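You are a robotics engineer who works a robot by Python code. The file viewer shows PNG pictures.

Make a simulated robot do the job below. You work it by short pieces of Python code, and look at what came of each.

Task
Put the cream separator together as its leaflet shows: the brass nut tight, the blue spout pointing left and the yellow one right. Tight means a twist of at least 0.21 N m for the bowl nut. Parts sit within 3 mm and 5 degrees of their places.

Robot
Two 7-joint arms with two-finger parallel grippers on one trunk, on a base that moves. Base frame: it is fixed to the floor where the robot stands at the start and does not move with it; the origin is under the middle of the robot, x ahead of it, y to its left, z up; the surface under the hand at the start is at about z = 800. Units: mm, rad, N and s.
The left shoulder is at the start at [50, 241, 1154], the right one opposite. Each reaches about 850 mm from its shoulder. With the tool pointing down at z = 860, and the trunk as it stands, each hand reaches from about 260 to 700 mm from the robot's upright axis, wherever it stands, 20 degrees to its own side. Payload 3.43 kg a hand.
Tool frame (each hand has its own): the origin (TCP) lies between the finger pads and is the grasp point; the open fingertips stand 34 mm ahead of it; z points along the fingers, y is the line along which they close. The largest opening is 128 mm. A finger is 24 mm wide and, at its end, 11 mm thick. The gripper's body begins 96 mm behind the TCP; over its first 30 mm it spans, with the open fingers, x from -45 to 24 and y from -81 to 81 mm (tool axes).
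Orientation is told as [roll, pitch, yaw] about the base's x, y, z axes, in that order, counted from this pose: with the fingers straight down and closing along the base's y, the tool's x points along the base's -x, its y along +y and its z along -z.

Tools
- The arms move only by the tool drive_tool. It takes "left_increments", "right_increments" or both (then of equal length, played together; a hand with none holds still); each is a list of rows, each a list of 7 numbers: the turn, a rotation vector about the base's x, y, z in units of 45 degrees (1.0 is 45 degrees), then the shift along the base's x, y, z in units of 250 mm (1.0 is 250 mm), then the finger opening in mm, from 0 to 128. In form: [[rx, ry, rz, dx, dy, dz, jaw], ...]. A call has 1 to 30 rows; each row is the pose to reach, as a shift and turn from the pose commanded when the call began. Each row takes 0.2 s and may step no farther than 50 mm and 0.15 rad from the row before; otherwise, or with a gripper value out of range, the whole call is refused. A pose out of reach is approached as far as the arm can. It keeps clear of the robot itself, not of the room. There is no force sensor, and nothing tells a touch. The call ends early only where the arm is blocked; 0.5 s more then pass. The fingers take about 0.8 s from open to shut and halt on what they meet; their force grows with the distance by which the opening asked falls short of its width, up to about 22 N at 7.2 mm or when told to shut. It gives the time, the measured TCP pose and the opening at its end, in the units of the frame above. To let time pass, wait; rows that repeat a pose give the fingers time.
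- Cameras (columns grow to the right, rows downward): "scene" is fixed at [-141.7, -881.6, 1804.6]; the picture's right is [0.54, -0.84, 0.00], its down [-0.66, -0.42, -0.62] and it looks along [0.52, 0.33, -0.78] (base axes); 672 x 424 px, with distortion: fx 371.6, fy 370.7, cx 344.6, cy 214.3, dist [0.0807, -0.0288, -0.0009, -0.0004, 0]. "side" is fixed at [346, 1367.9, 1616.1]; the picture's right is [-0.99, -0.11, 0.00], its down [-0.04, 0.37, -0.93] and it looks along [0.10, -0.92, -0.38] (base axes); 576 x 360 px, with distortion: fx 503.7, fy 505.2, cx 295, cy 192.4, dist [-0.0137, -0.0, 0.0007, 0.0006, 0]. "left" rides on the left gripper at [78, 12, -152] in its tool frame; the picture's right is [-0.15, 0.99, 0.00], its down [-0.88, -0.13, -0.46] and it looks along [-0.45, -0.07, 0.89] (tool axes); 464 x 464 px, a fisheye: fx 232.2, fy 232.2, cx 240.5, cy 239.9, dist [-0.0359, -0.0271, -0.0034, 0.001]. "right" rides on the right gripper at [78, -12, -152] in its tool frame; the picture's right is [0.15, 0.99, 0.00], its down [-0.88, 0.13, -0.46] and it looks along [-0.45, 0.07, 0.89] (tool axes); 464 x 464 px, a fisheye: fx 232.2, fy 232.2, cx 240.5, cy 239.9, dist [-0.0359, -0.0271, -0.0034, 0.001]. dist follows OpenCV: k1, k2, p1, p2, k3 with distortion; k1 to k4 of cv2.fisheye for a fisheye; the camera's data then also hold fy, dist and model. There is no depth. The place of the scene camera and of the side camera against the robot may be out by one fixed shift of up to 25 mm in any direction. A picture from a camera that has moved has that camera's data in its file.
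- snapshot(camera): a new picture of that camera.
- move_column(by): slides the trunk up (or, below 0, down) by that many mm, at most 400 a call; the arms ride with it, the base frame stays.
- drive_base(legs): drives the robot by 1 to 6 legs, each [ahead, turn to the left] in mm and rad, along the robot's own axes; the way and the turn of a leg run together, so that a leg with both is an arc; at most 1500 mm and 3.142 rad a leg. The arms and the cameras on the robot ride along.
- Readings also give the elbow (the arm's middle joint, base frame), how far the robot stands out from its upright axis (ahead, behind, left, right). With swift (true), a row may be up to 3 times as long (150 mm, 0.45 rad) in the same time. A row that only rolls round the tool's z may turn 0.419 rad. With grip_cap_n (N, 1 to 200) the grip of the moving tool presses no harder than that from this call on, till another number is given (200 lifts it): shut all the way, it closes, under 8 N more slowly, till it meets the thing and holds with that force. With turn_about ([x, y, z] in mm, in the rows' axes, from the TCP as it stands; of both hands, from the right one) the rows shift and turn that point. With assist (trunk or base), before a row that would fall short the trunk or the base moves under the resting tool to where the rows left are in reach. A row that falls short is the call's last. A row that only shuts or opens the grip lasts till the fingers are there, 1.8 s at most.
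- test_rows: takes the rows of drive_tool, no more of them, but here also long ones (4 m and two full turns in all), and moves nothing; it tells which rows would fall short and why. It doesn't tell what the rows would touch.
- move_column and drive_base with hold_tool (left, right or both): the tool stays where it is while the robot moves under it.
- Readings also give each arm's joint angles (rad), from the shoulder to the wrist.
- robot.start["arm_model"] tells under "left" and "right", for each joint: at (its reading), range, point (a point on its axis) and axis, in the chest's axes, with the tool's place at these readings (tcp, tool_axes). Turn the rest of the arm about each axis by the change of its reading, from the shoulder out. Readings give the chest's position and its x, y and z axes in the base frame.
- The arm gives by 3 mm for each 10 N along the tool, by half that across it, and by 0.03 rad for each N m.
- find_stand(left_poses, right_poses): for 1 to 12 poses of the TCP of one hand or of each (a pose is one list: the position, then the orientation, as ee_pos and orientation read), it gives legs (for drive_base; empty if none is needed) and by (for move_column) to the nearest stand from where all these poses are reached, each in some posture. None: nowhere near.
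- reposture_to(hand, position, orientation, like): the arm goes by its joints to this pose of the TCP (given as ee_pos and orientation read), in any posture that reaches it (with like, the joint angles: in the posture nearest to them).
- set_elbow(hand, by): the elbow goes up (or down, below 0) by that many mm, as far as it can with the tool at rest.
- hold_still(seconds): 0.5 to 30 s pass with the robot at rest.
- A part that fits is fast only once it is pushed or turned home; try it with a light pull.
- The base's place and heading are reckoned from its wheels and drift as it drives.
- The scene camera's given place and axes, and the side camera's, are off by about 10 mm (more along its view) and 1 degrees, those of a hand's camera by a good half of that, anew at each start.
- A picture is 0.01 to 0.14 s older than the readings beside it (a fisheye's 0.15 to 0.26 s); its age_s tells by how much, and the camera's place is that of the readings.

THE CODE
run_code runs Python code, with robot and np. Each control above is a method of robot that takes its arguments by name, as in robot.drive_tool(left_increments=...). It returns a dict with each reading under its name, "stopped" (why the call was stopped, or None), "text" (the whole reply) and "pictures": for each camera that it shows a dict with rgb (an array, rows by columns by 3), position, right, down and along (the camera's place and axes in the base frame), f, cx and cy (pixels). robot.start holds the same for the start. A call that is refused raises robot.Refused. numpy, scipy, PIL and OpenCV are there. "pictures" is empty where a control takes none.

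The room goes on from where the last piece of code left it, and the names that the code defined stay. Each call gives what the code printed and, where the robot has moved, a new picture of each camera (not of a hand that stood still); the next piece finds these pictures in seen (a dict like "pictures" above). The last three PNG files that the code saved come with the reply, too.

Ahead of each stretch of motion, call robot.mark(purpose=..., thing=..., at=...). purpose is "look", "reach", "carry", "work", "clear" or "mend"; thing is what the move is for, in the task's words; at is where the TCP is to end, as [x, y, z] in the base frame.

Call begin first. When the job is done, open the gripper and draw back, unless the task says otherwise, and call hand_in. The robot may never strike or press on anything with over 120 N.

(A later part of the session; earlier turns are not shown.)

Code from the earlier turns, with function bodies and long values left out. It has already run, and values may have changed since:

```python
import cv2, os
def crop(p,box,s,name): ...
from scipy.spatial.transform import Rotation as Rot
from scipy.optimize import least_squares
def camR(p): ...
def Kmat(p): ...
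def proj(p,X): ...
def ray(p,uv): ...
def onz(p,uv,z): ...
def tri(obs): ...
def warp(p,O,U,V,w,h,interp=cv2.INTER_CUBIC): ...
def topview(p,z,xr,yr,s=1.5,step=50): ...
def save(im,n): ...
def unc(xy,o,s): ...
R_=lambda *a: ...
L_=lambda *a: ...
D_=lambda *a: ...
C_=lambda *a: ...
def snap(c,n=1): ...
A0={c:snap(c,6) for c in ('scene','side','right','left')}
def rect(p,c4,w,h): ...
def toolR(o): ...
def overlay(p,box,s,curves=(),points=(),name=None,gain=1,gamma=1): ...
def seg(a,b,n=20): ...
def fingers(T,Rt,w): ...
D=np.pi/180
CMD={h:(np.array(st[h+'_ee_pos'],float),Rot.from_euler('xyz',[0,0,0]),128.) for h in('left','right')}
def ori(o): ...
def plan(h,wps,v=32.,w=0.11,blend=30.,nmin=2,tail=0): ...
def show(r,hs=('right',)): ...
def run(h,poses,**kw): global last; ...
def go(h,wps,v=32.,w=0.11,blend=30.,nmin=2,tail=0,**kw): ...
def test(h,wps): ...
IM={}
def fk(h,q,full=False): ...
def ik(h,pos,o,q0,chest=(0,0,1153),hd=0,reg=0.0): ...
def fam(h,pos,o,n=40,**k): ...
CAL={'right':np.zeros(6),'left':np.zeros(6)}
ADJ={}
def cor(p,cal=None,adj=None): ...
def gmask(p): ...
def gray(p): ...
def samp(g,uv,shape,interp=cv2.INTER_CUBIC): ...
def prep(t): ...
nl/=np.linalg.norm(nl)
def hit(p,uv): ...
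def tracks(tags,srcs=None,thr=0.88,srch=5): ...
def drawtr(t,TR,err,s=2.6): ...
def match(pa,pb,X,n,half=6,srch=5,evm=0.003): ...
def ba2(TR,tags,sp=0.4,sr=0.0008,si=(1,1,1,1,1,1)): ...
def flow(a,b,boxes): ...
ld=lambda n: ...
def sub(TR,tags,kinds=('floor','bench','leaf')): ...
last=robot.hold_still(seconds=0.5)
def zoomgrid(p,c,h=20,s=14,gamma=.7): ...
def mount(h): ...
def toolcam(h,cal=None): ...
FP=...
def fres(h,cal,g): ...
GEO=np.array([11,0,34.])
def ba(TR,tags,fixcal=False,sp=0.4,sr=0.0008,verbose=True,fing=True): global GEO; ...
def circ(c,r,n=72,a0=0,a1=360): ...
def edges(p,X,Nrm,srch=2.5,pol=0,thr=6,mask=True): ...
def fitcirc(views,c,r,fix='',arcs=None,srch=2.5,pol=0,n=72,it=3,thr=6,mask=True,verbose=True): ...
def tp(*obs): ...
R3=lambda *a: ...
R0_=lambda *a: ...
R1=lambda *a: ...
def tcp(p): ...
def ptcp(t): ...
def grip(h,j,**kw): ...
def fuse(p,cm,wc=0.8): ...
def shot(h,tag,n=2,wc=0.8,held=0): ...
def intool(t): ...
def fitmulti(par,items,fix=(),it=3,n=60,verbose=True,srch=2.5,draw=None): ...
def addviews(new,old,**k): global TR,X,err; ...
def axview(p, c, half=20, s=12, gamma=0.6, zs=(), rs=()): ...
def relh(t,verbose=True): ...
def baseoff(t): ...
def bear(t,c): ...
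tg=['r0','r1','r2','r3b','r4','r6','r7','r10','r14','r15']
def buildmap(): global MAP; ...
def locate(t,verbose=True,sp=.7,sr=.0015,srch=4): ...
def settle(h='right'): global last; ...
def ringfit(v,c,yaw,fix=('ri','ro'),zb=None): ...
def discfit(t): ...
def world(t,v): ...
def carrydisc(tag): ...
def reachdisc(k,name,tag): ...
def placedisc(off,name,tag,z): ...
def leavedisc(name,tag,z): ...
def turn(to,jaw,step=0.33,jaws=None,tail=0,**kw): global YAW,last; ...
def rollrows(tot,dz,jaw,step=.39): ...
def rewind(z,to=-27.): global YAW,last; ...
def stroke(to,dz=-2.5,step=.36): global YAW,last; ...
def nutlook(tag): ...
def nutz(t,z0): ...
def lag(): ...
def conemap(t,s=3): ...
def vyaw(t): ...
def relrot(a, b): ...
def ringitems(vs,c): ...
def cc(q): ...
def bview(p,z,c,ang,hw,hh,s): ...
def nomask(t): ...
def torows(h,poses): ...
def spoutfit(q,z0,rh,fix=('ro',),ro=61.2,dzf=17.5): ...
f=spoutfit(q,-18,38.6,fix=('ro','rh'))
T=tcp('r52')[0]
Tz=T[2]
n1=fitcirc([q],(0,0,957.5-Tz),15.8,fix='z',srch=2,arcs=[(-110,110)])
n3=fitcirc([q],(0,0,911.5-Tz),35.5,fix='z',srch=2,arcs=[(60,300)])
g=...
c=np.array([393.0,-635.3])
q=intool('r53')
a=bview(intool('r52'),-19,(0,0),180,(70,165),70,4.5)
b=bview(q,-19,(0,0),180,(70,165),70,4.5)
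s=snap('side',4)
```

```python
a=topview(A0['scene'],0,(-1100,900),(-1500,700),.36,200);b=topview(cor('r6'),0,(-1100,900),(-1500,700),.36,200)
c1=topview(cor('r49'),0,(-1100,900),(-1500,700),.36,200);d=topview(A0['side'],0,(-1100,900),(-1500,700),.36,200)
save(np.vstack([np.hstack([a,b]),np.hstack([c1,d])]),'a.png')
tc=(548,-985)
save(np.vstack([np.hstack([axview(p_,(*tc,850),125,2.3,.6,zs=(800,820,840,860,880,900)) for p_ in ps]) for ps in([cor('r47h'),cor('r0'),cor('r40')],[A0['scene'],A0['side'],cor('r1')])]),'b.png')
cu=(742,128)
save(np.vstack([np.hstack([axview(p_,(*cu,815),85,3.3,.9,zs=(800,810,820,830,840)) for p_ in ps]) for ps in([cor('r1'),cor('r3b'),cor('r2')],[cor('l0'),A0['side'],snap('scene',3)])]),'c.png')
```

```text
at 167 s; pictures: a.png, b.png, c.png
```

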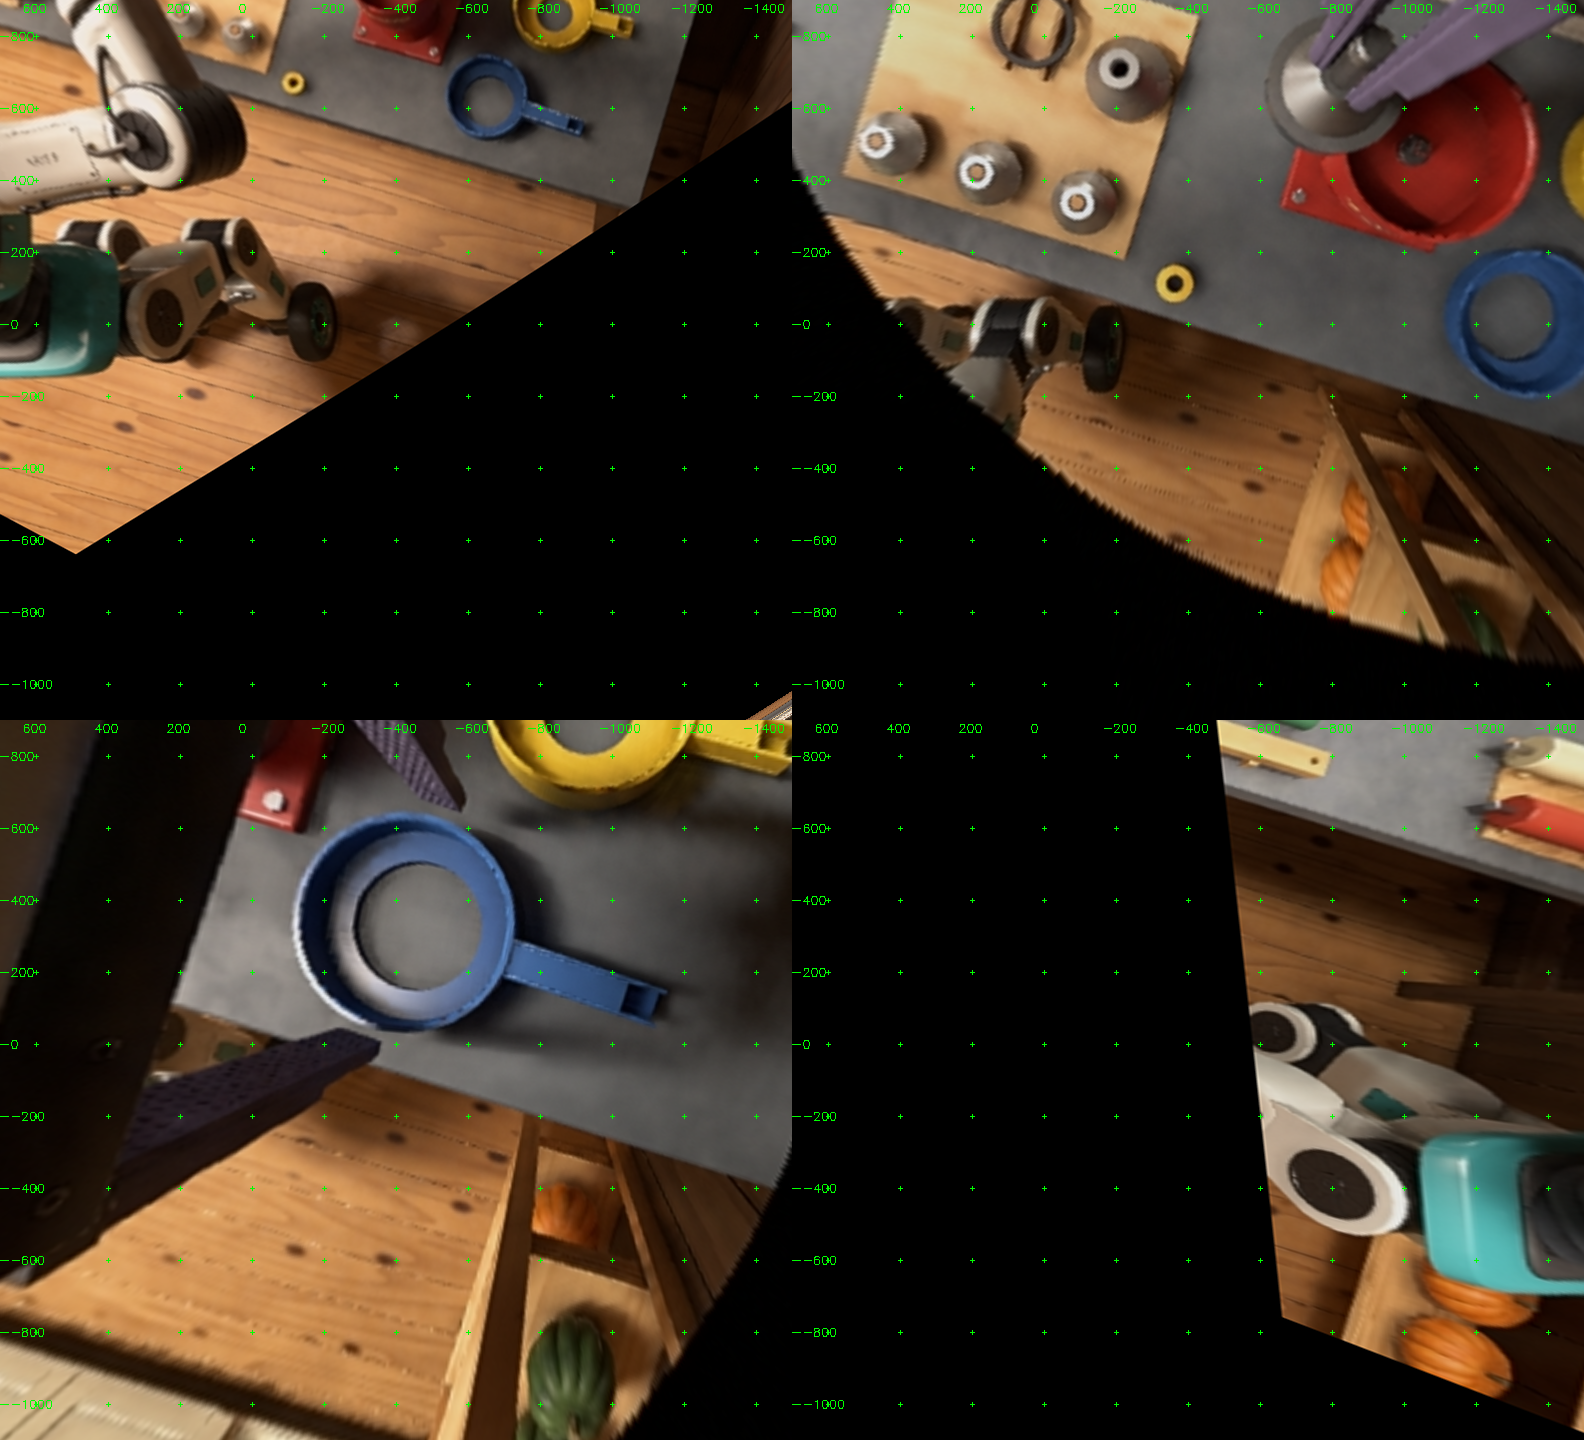

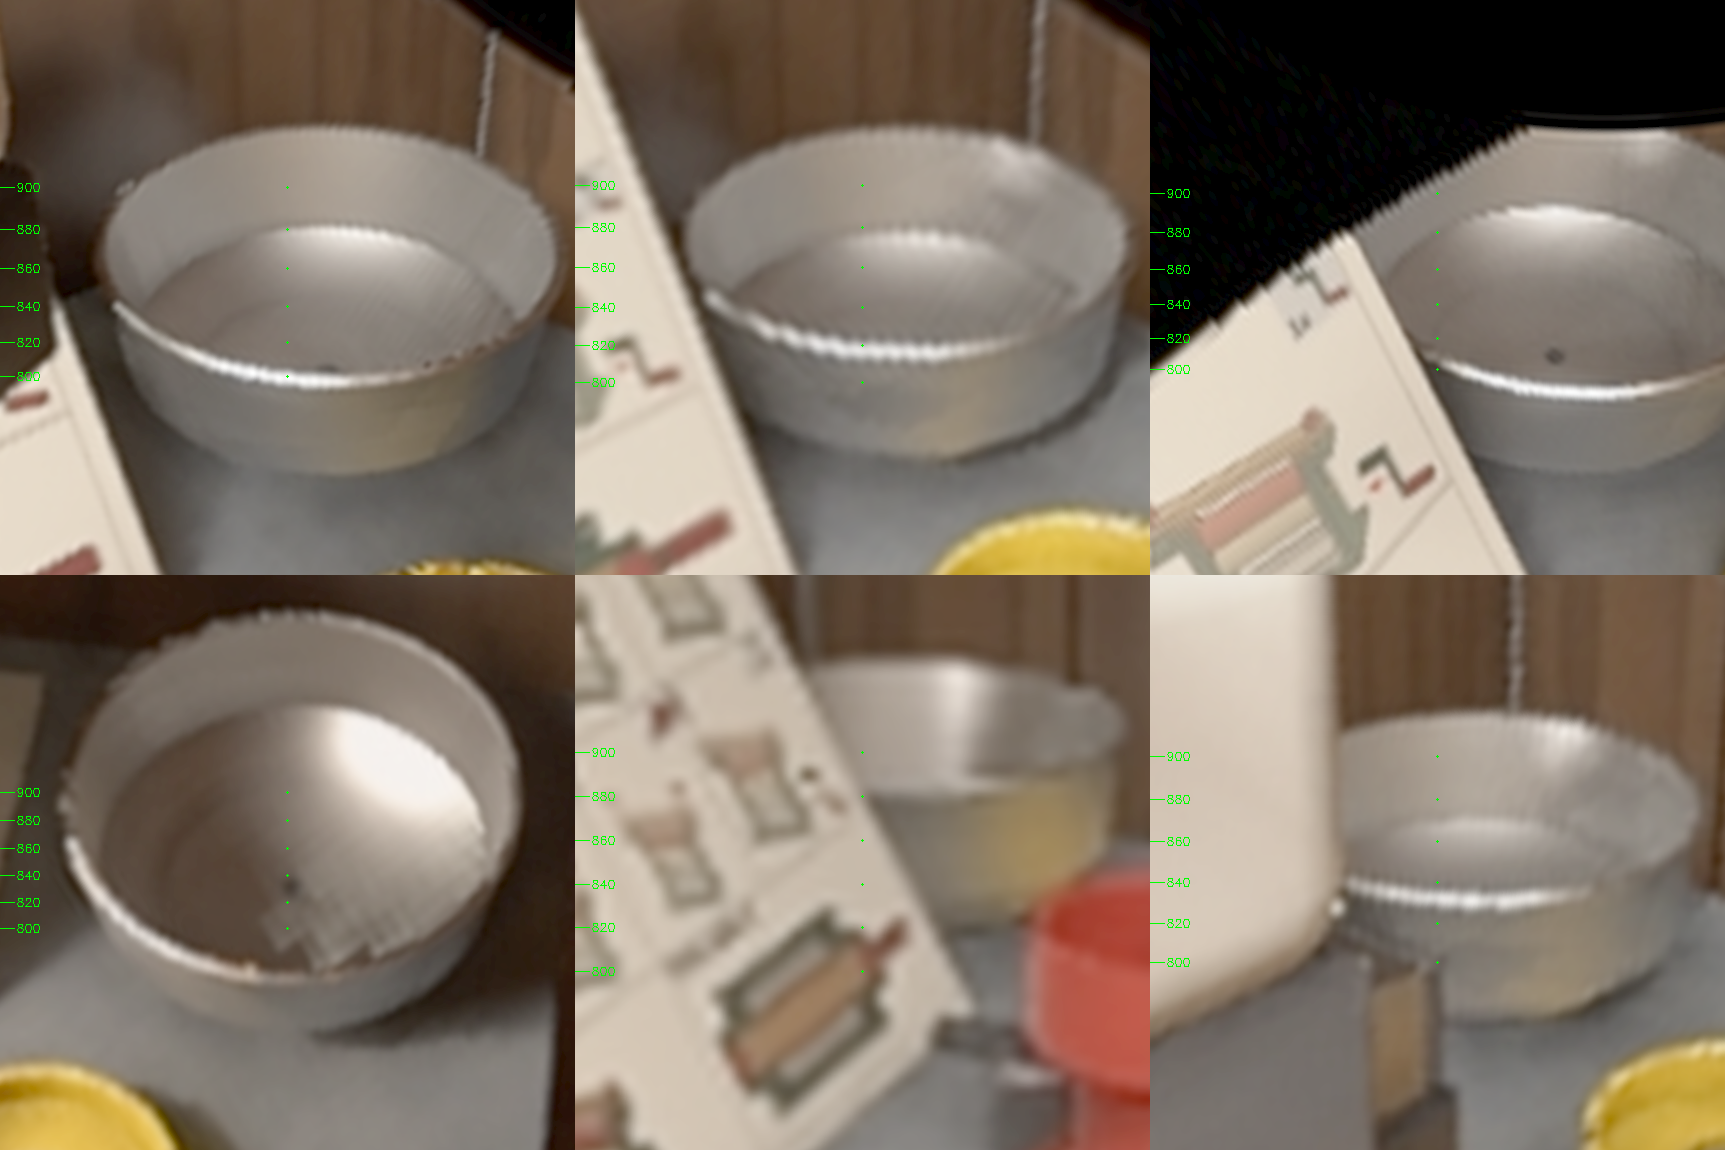

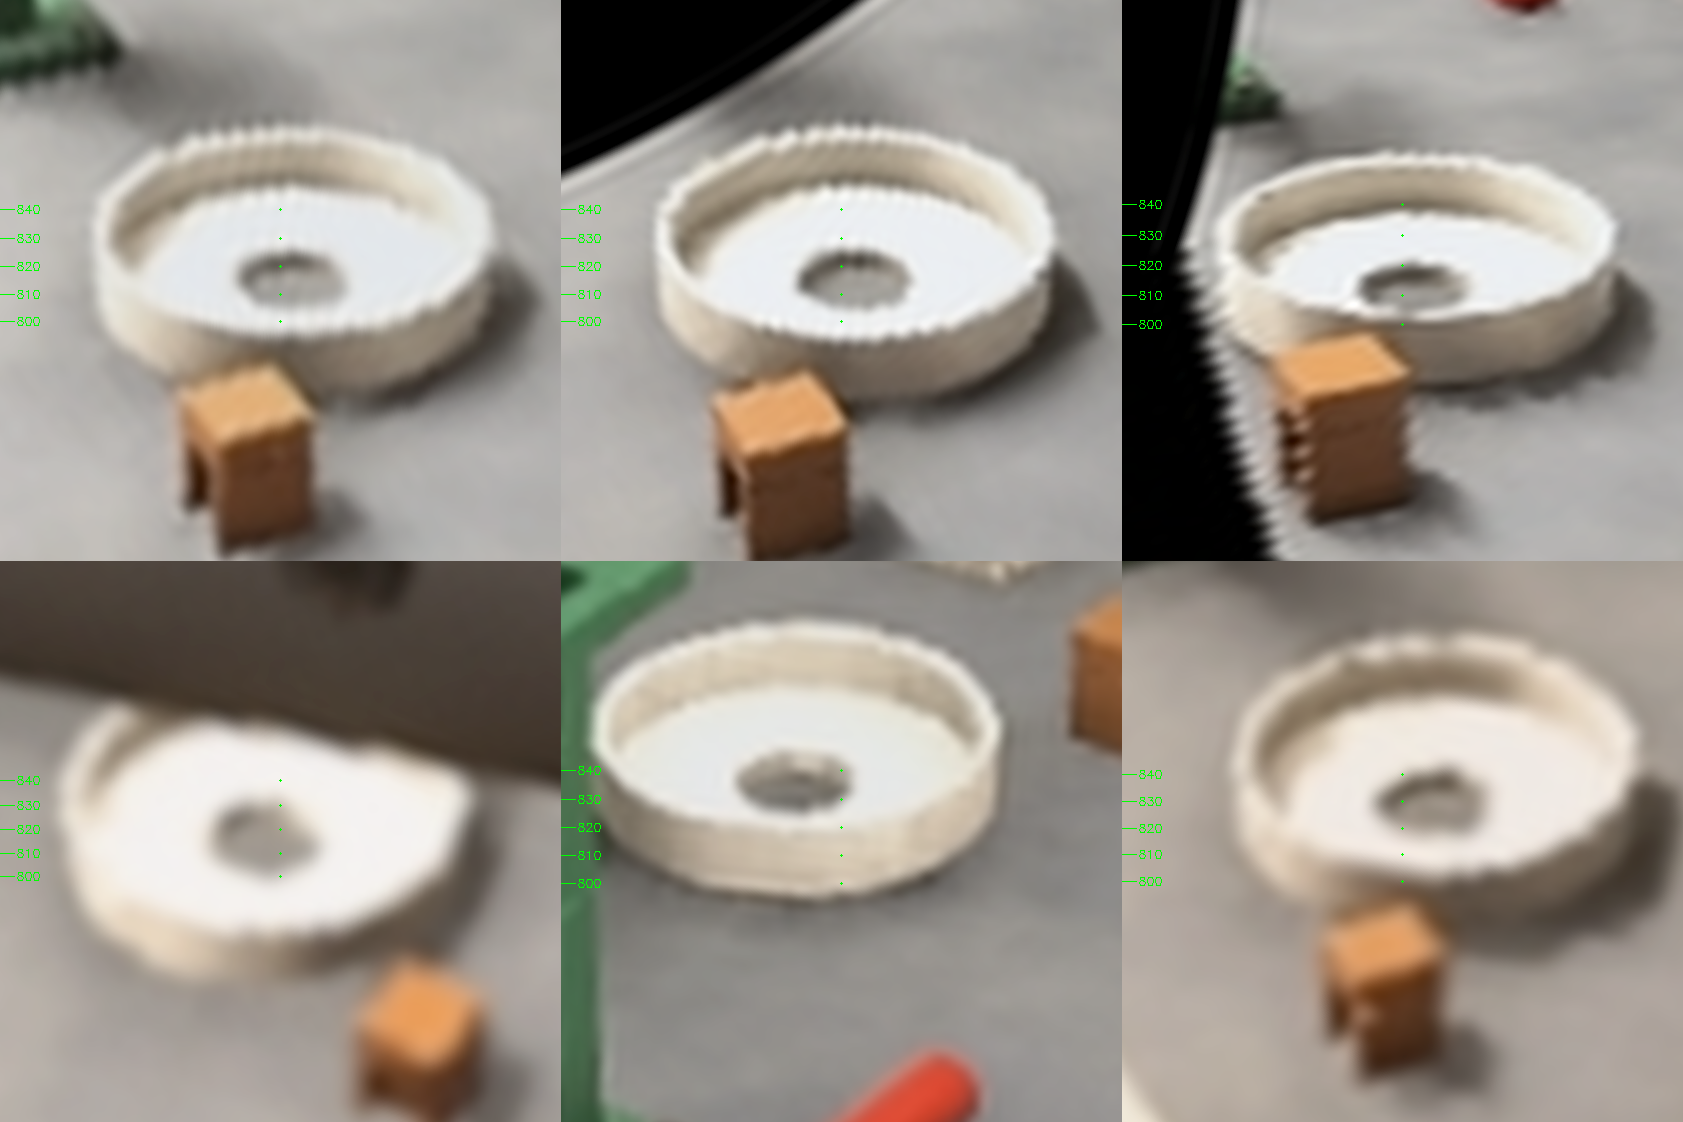

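```python
vb=np.array([np.cos(-17*D),np.sin(-17*D),0]);ub=np.array([-vb[1],vb[0],0])
uvz=lambda X:np.round([X@ub,X@vb,X[2]])
def onu(p,uv,u):
    d=ray(p,uv)[0];o=p['position'];return o+d*((u-o@ub)/(d@ub))
def uview(p,u,vr,zr,s):
    im=warp(p,ub*u+vb*vr[1]+[0,0,zr[1]],-vb/s,[0,0,-1/s],int((vr[1]-vr[0])*s),int((zr[1]-zr[0])*s)).copy();im=(255*(im/255.)**.6).astype(np.uint8)
    for v in range(vr[0],vr[1],200):
        cv2.putText(im,str(v),(int((vr[1]-v)*s)-12,12),0,.4,(0,255,0),1)
        for z in range(zr[0],zr[1],200): cv2.drawMarker(im,(int((vr[1]-v)*s),int((zr[1]-z)*s)),(0,255,0),cv2.MARKER_CROSS,5,1)
    for z in range(zr[0],zr[1],200): cv2.putText(im,str(z),(0,int((zr[1]-z)*s)),0,.4,(0,255,0),1)
    return im
sd=snap('side',4)
save(np.hstack([uview(sd,-790,(-800,1000),(0,1900),.42),uview(cor('r52'),-790,(-800,1000),(0,1900),.42)]),'a.png')
def uvview(p,z,ur,vr,s,st=100):
    im=warp(p,ub*ur[1]+vb*vr[1]+[0,0,z],-ub/s,-vb/s,int((ur[1]-ur[0])*s),int((vr[1]-vr[0])*s)).copy();im=(255*(im/255.)**.6).astype(np.uint8)
    for u in range(ur[0],ur[1],st):
        cv2.putText(im,str(u),(int((ur[1]-u)*s)-14,12),0,.38,(0,255,0),1)
        for v in range(vr[0],vr[1],st): cv2.drawMarker(im,(int((ur[1]-u)*s),int((vr[1]-v)*s)),(0,255,0),cv2.MARKER_CROSS,5,1)
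    for v in range(vr[0],vr[1],st): cv2.putText(im,str(v),(0,int((vr[1]-v)*s)),0,.38,(0,255,0),1)
    return im
save(np.vstack([np.hstack([uvview(cor('r45'),800,(-1200,0),(200,1100),.65),uvview(A0['scene'],800,(-1200,0),(200,1100),.65)]),np.hstack([uvview(cor('r0'),0,(-1200,0),(-400,500),.65),uvview(cor('r45'),0,(-1200,0),(-400,500),.65)])]),'b.png')
tk=fitmulti(dict(x=527,y=-975,zt=872,r=100),[(t,'zt','r',(0,359),0) for t in('r47h','r0','r41','r43','r48_4')]+[('r40','zt','r',(-120,60),0)][:0],srch=4,it=5,verbose=False);print(tk)
cp=fitmulti(dict(x=746,y=127,zt=830,zb=806,r=60.5,zf=812,rh=17),[(t,'zt','r',(bear(t,cu)+100,bear(t,cu)+260),0) for t in('r1','r3b','r2')]+[(t,'zf','rh',(0,359),0) for t in('r1','r3b','r2')],fix=('zb',),srch=2,verbose=False);print(cp)
print(uvz(np.array([tk['x'],tk['y'],tk['zt']])),uvz(np.array([cp['x'],cp['y'],cp['zt']])))
save(np.hstack([axview(cor(t),(tk['x'],tk['y'],850),125,2.3,.6,zs=(800,820,840,860,880,900),rs=[circ((tk['x'],tk['y'],tk['zt']),tk['r'])]) for t in('r47h','r0','r45')]),'c.png')
```

```text
{'x': np.float64(528.1021147642036), 'y': np.float64(-979.4445465638205), 'zt': np.float64(887.6210680476156), 'r': np.float64(93.52816622776918)}
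{'x': np.float64(755.5117750149415), 'y': np.float64(138.16413066951594), 'zt': np.float64(825.9251142187708), 'zb': 806, 'r': np.float64(60.59182086358078), 'zf': np.float64(804.7473835887515), 'rh': np.float64(17.240444009090087)}
[-782.  791.  888.] [353. 682. 826.]
at 167 s; pictures: a.png, b.png, c.png
```

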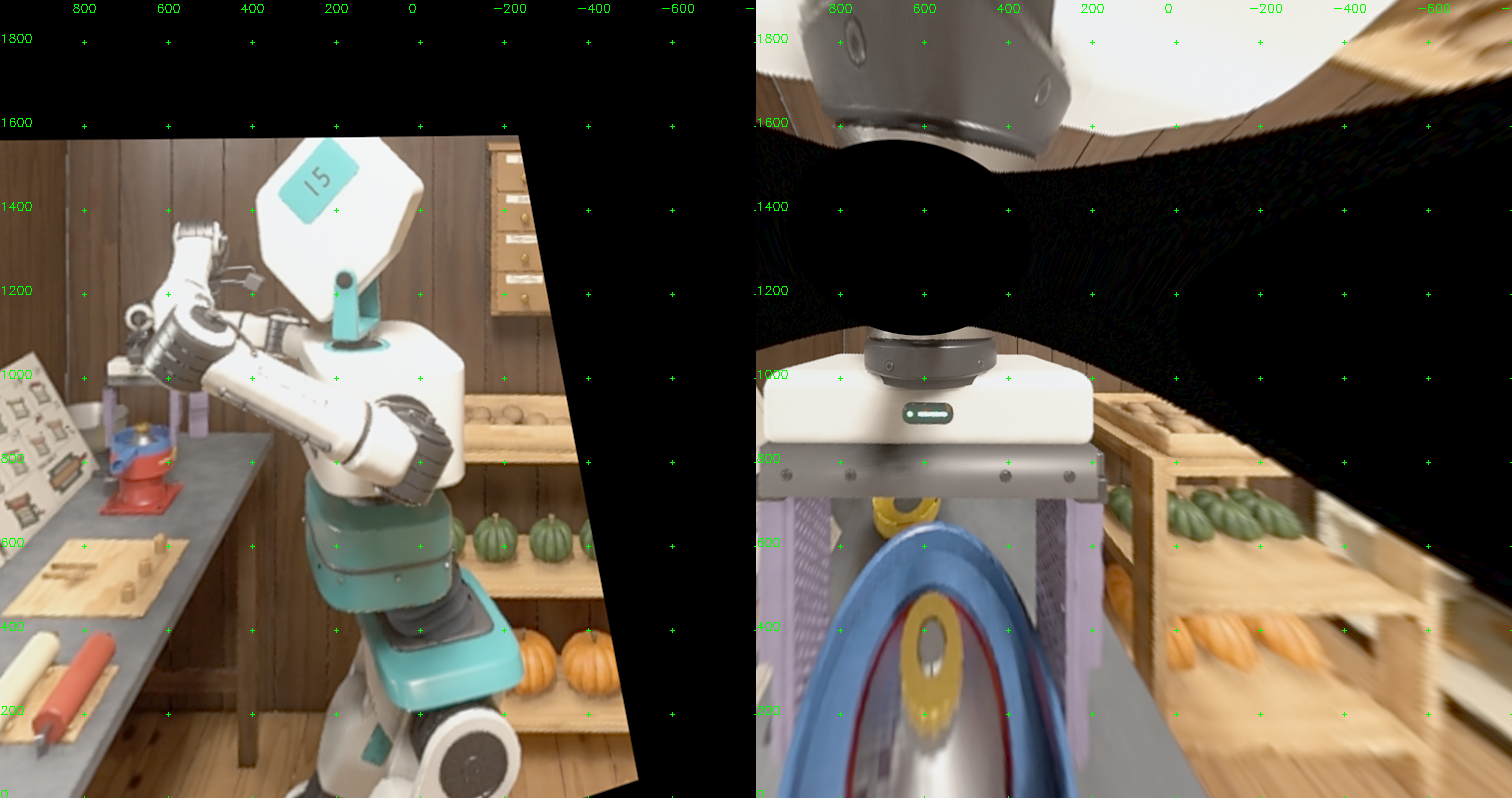

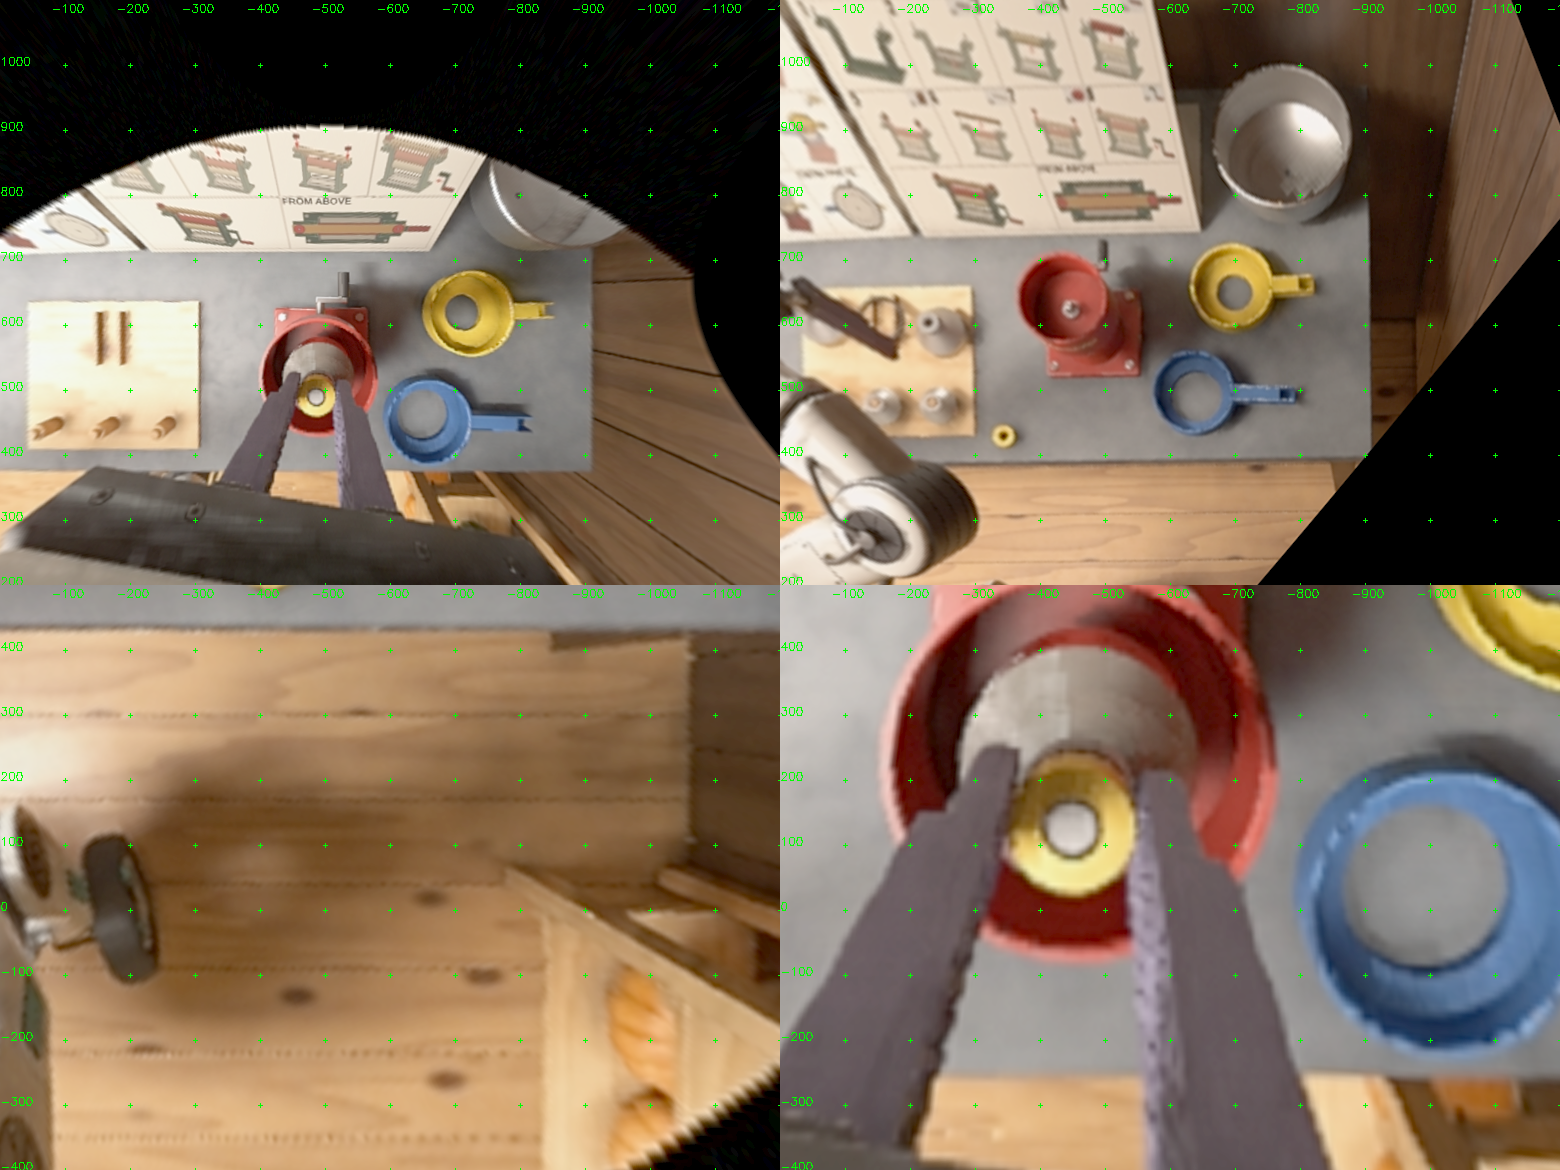

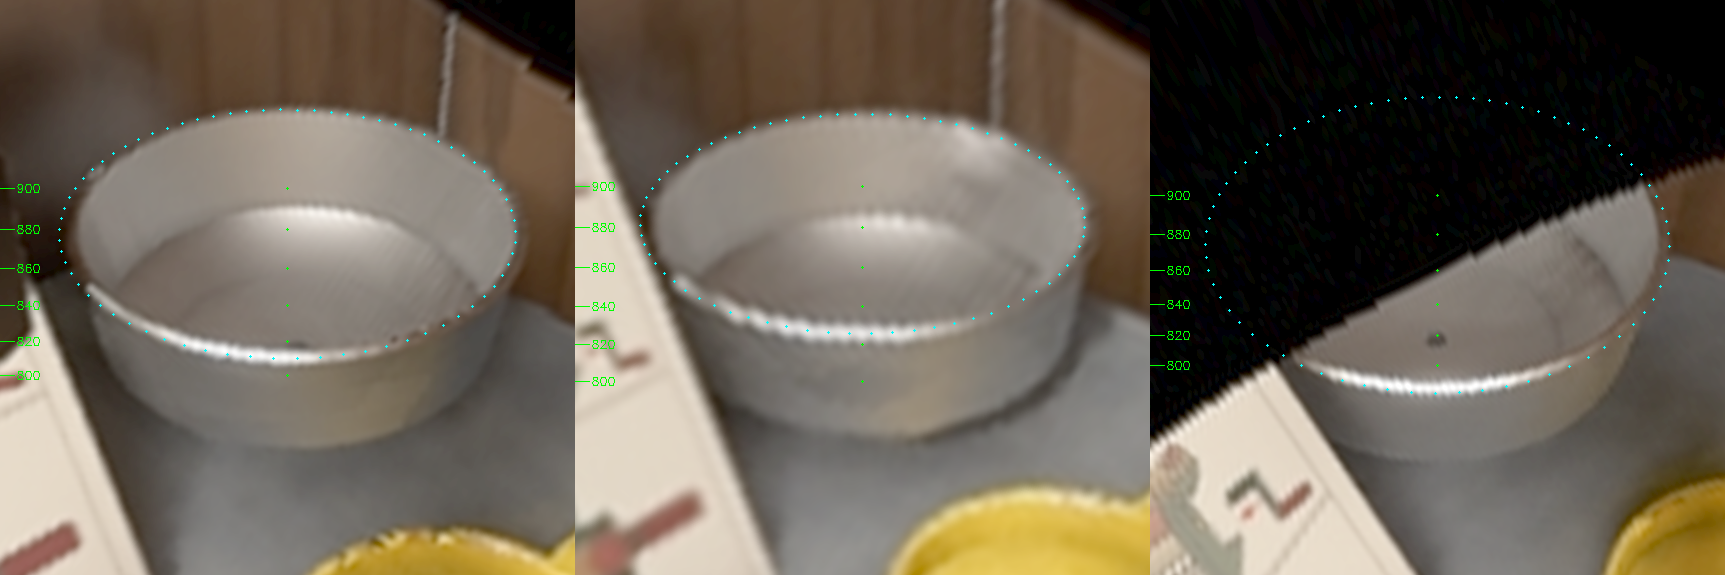

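```python
robot.mark(purpose='clear',thing='blue spout',at=[400,-310,1075])
o=ori(-107)
run('right',[(np.array([*c,949.3]),o,0.),(np.array([*c,949.3]),o,128.)])
if last['right_gripper_width']<127: settle()
go('right',[((*c,1015),-107,128)],v=26)
p=shot('right','r54',3);locate('r54')
crop(p,(130,40,340,300),4.2,'a.png')
go('right',[((395,-590,1040),-104,128),((400,-310,1075),-92,128)],blend=25)
pl=shot('left','l1',6);prep('l0')
save(np.hstack([zoomgrid(pl,(168,245),22,14),zoomgrid(pl,(322,222),22,14)]),'b.png')
crop(pl,(0,100,464,400),3,'c.png')
```

```text
right [393.7, -635.5, 950.7] [   0.11    0.06 -107.14] w 128.0 cmd [ 393.  -635.3  949.3] q [0.984, 1.417, -0.794, 1.22, -1.719, 1.723, -1.513]
t 167.7 stopped None base [0.7, -0.1, -0.003] chest [0.1, 0.2, 1166.1]
right [394.3, -633.6, 1015.0] [   0.23    0.06 -107.14] w 128.0 cmd [ 393.  -635.3 1015. ] q [1.162, 1.365, -0.733, 1.182, -1.824, 1.936, -1.536]
t 169.1 stopped None base [0.7, -0.1, -0.003] chest [0.1, 0.2, 1166.1]
r54 n 47 adj [ 0.117 -0.108 -0.04  -0.216 -0.32   1.98 ] mad 0.07 tcp from camera [ 394.106 -634.713 1013.044] [   0.265   -0.054 -107.134]
right [399.8, -308.5, 1076.1] [ -0.06   0.   -92.25] w 128.0 cmd [ 400. -310. 1075.] q [1.763, 1.1, -1.326, 1.911, -1.337, 1.93, -0.668]
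t 172.2 stopped None base [0.7, -0.1, -0.003] chest [-0.2, 0.8, 1166.9]
at 172 s; pictures: scene, right, side, a.png, b.png, c.png
```

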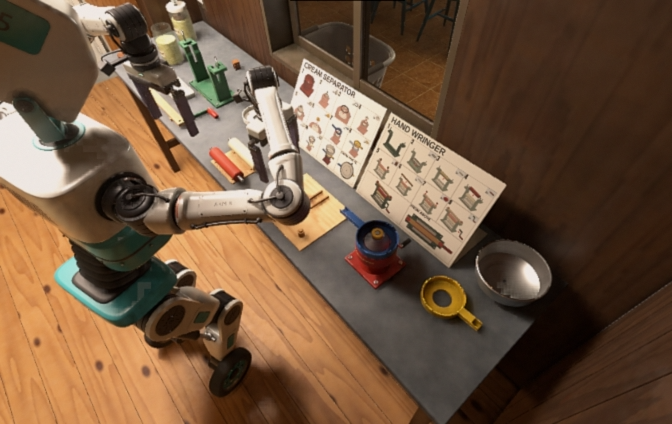

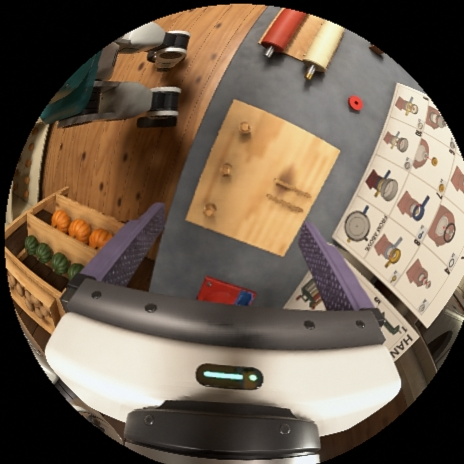

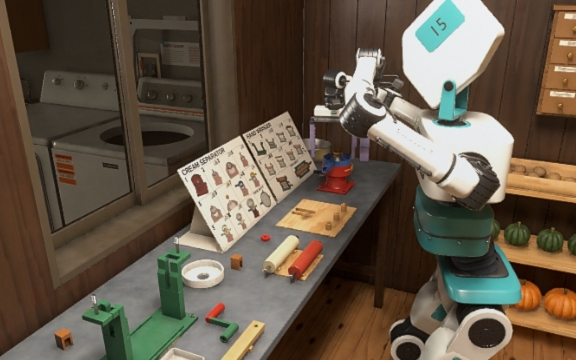

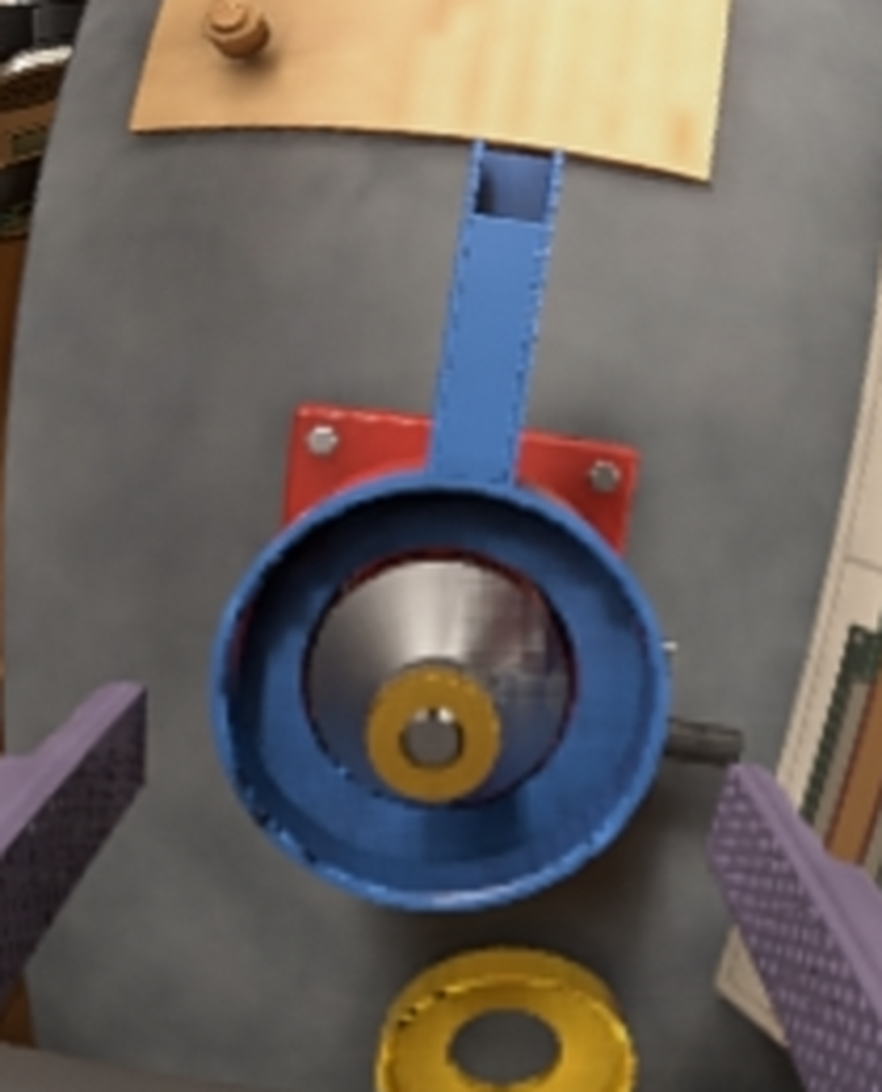

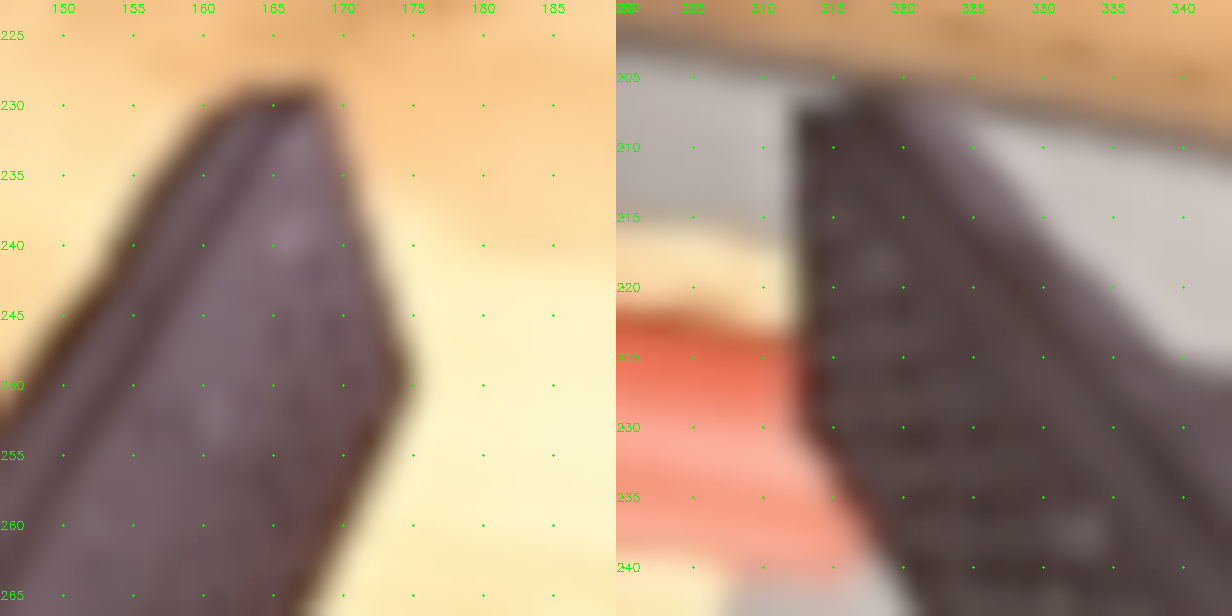

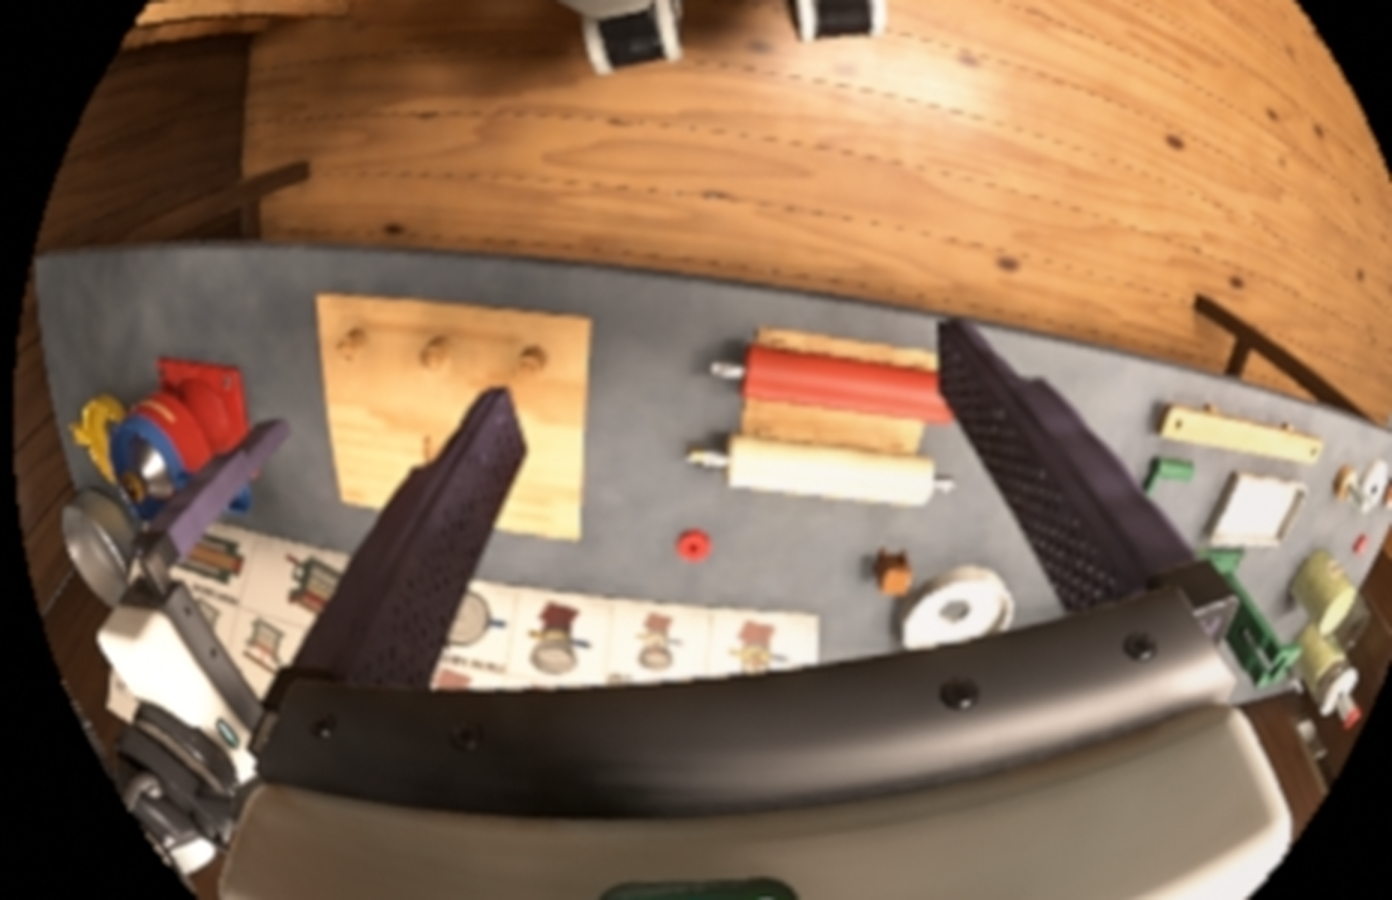

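```python
FP['left']=[(127.7,-1,1,168.8,228.0),(127.7,-1,-1,175.2,249.8),(127.7,1,1,312.0,206.4),(127.7,1,-1,312.6,229.8)]
fuse(IM['l1'],None)
def mapmatch(t,srch=8,thr=.85,refs=None):
    p=prep(t);Pc={r:prep(r) for r in tg};Xs=[];UV=[]
    for k,Xq,ob in MAP:
        uv=proj(p,Xq)[0]
        if not(5<uv[0]<458 and 5<uv[1]<458) or p['_m'][int(uv[1]),int(uv[0])]==0: continue
        cand=sorted([r for r in ob if r!=t],key=lambda r:np.linalg.norm(Pc[r]['position']-p['position']))
        for r in cand[:3]:
            m=match(Pc[r],p,Xq,nl if k=='leaf' else (0,0,1),srch=srch,half=5)
            if m and m[1]>thr: Xs.append(Xq);UV.append(m[0]);break
    return np.array(Xs),np.array(UV)
CAL['left']=least_squares(lambda c:np.r_[fres('left',c,GEO)/.4,c/([.01]*3+[6]*3)],np.zeros(6),x_scale=[.002]*3+[1]*3).x;print(CAL['left'])
for it in range(2):
    M={t:mapmatch(t,8 if it==0 else 4) for t in('l0','l1')}
    def res(x):
        r=np.concatenate([((proj(cor(IM[t],x[:6],x[6+6*k:][:6]),M[t][0])-M[t][1])/.35).ravel() for k,t in enumerate(M)])
        return np.r_[np.sign(r)*np.sqrt(2*np.log1p(r*r/2)),fres('left',x[:6],GEO)/.4,x[:6]/([.01]*3+[6]*3),x[6:]/(([.0012]*3+[.7]*3)*2)]
    s=least_squares(res,np.r_[CAL['left'],np.zeros(12)],x_scale=([.002]*3+[1]*3)*3);CAL['left']=s.x[:6]
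    print([len(M[t][0]) for t in M],s.x.reshape(3,6)*([1/D]*3+[1]*3),fres('left',s.x[:6],GEO),'sd',np.sqrt(np.diag(np.linalg.inv(s.jac.T@s.jac)))[:6]*([1/D]*3+[1]*3),np.median(np.abs(s.fun))*.35)
ADJ['l0']=s.x[6:12];ADJ['l1']=s.x[12:]
cp=fitmulti(cp,[(t,'zt','r',(bear(t,cu)+100,bear(t,cu)+260),0) for t in('r1','r3b','r2')]+[(t,'zf','rh',(0,359),0) for t in('r1','r3b','r2','l0','l1')],fix=('zb',),srch=2,verbose=True)
overlay(cor('l1'),(270,260,360,340),9,[circ((cp['x'],cp['y'],cp['zt']),cp['r']),circ((cp['x'],cp['y'],cp['zf']),cp['rh'],20)],name='a.png')
save(uvview(snap('scene',2),810,(100,700),(400,950),1.6,50),'b.png')
```

```text
[-0.004 -0.    -0.012 -0.532 -4.563 -4.28 ]
[58, 57] [[ 0.347  0.215 -0.47   0.764 -6.508 -4.913]
 [ 0.05  -0.062  0.032  1.52   0.384 -0.414]
 [-0.029 -0.069  0.007  2.056 -0.041 -0.428]] [-0.321 -0.331  0.023 -0.531 -0.482  0.375 -0.356  0.351] sd [0.063 0.067 0.051 0.331 0.293 0.475] 0.22135356521356478
[56, 57] [[ 0.325  0.206 -0.468  0.726 -6.408 -4.933]
 [ 0.056 -0.063  0.032  1.46   0.456 -0.442]
 [-0.025 -0.069  0.006  2.136  0.181 -0.416]] [-0.313 -0.357  0.026 -0.553 -0.491  0.355 -0.364  0.332] sd [0.063 0.068 0.051 0.335 0.295 0.474] 0.1916772925146153
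{'x': 755.3, 'y': 137.74, 'zt': 826.25, 'zb': 806.0, 'r': 60.38, 'zf': 805.16, 'rh': 16.92} [(50, -0.03), (47, 0.03), (37, 0.03), (114, 0.01), (119, -0.07), (104, -0.06), (103, 0.1), (103, 0.07)] mad 0.13
at 172 s; pictures: a.png, b.png
```

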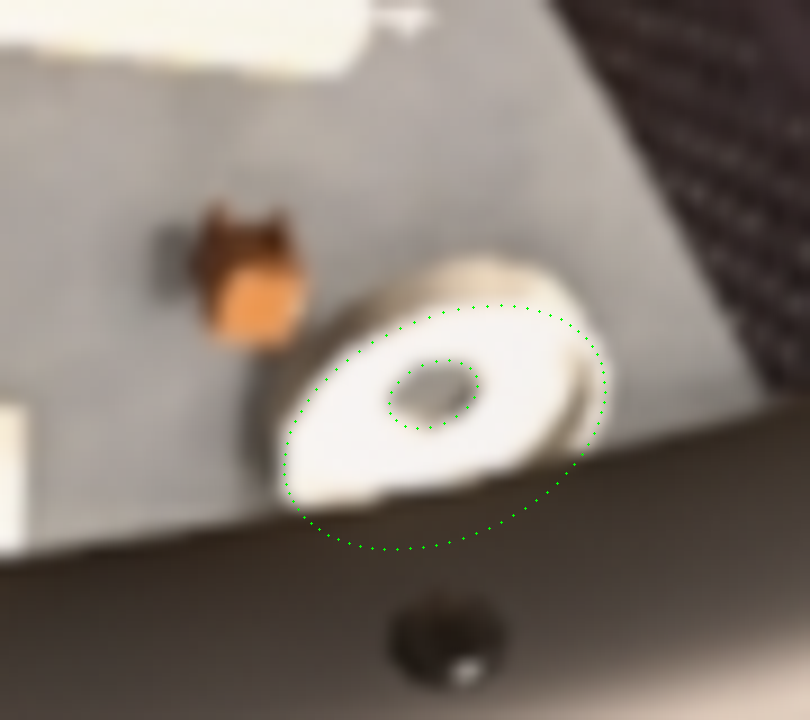

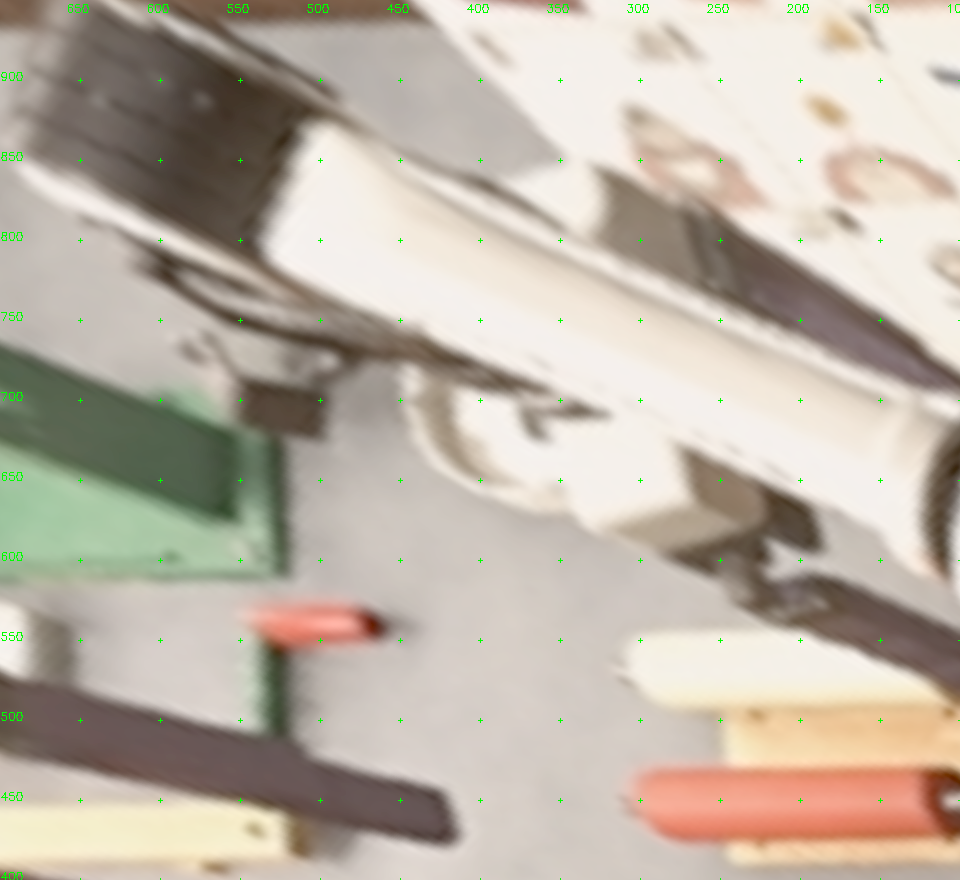

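```python
def drive(legs):
    global last
    b0=np.array(last['robot x, y, heading'])
    last=robot.drive_base(legs=legs);b1=np.array(last['robot x, y, heading']);Rr=Rot.from_euler('z',b1[2]-b0[2])
    for h in CMD:
        p,r,j=CMD[h];CMD[h]=(Rr.apply(p-[b0[0],b0[1],0])+[b1[0],b1[1],0],Rr*r,j)
    show(last,('left','right'));print('elbows',last['left_elbow'],last['right_elbow'],'out',last['stands out'])
CMD['left']=(np.array([301.5,-46.7,1176.9]),ori(0),128.)
robot.mark(purpose='reach',thing='white float cup',at=[755,138,842])
drive([[0,-45*D]])
cx,cy=755.3,137.7
test('left',[((480,30,1100),-15,128),((cx-10,cy-5,960),20,128),((cx,cy,842),20,128),((cx,cy,960),20,128)])
```

```text
left [176.9, -248.7, 1177.2] [ -0.06  -0.06 -46.18] w 127.7 cmd [ 175.495 -248.275 1176.9  ] q [2.093, 0.063, -1.293, 1.599, -1.023, 1.827, -1.459]
right [54.8, -501.4, 1074.2] [  -0.29   -0.06 -138.2 ] w 128.0 cmd [  54.479 -502.015 1075.   ] q [1.759, 1.1, -1.323, 1.911, -1.337, 1.93, -0.668]
t 174.8 stopped None base [0.1, 0.5, -0.806] chest [0.2, 0.9, 1166.7]
elbows [395.4, -59.2, 1326.3] [-227.1, -499.2, 1202.2] out [482.0, 280.0, 300.0, 575.0]
every row is in reach
at 175 s; pictures: scene, right, left, side
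```

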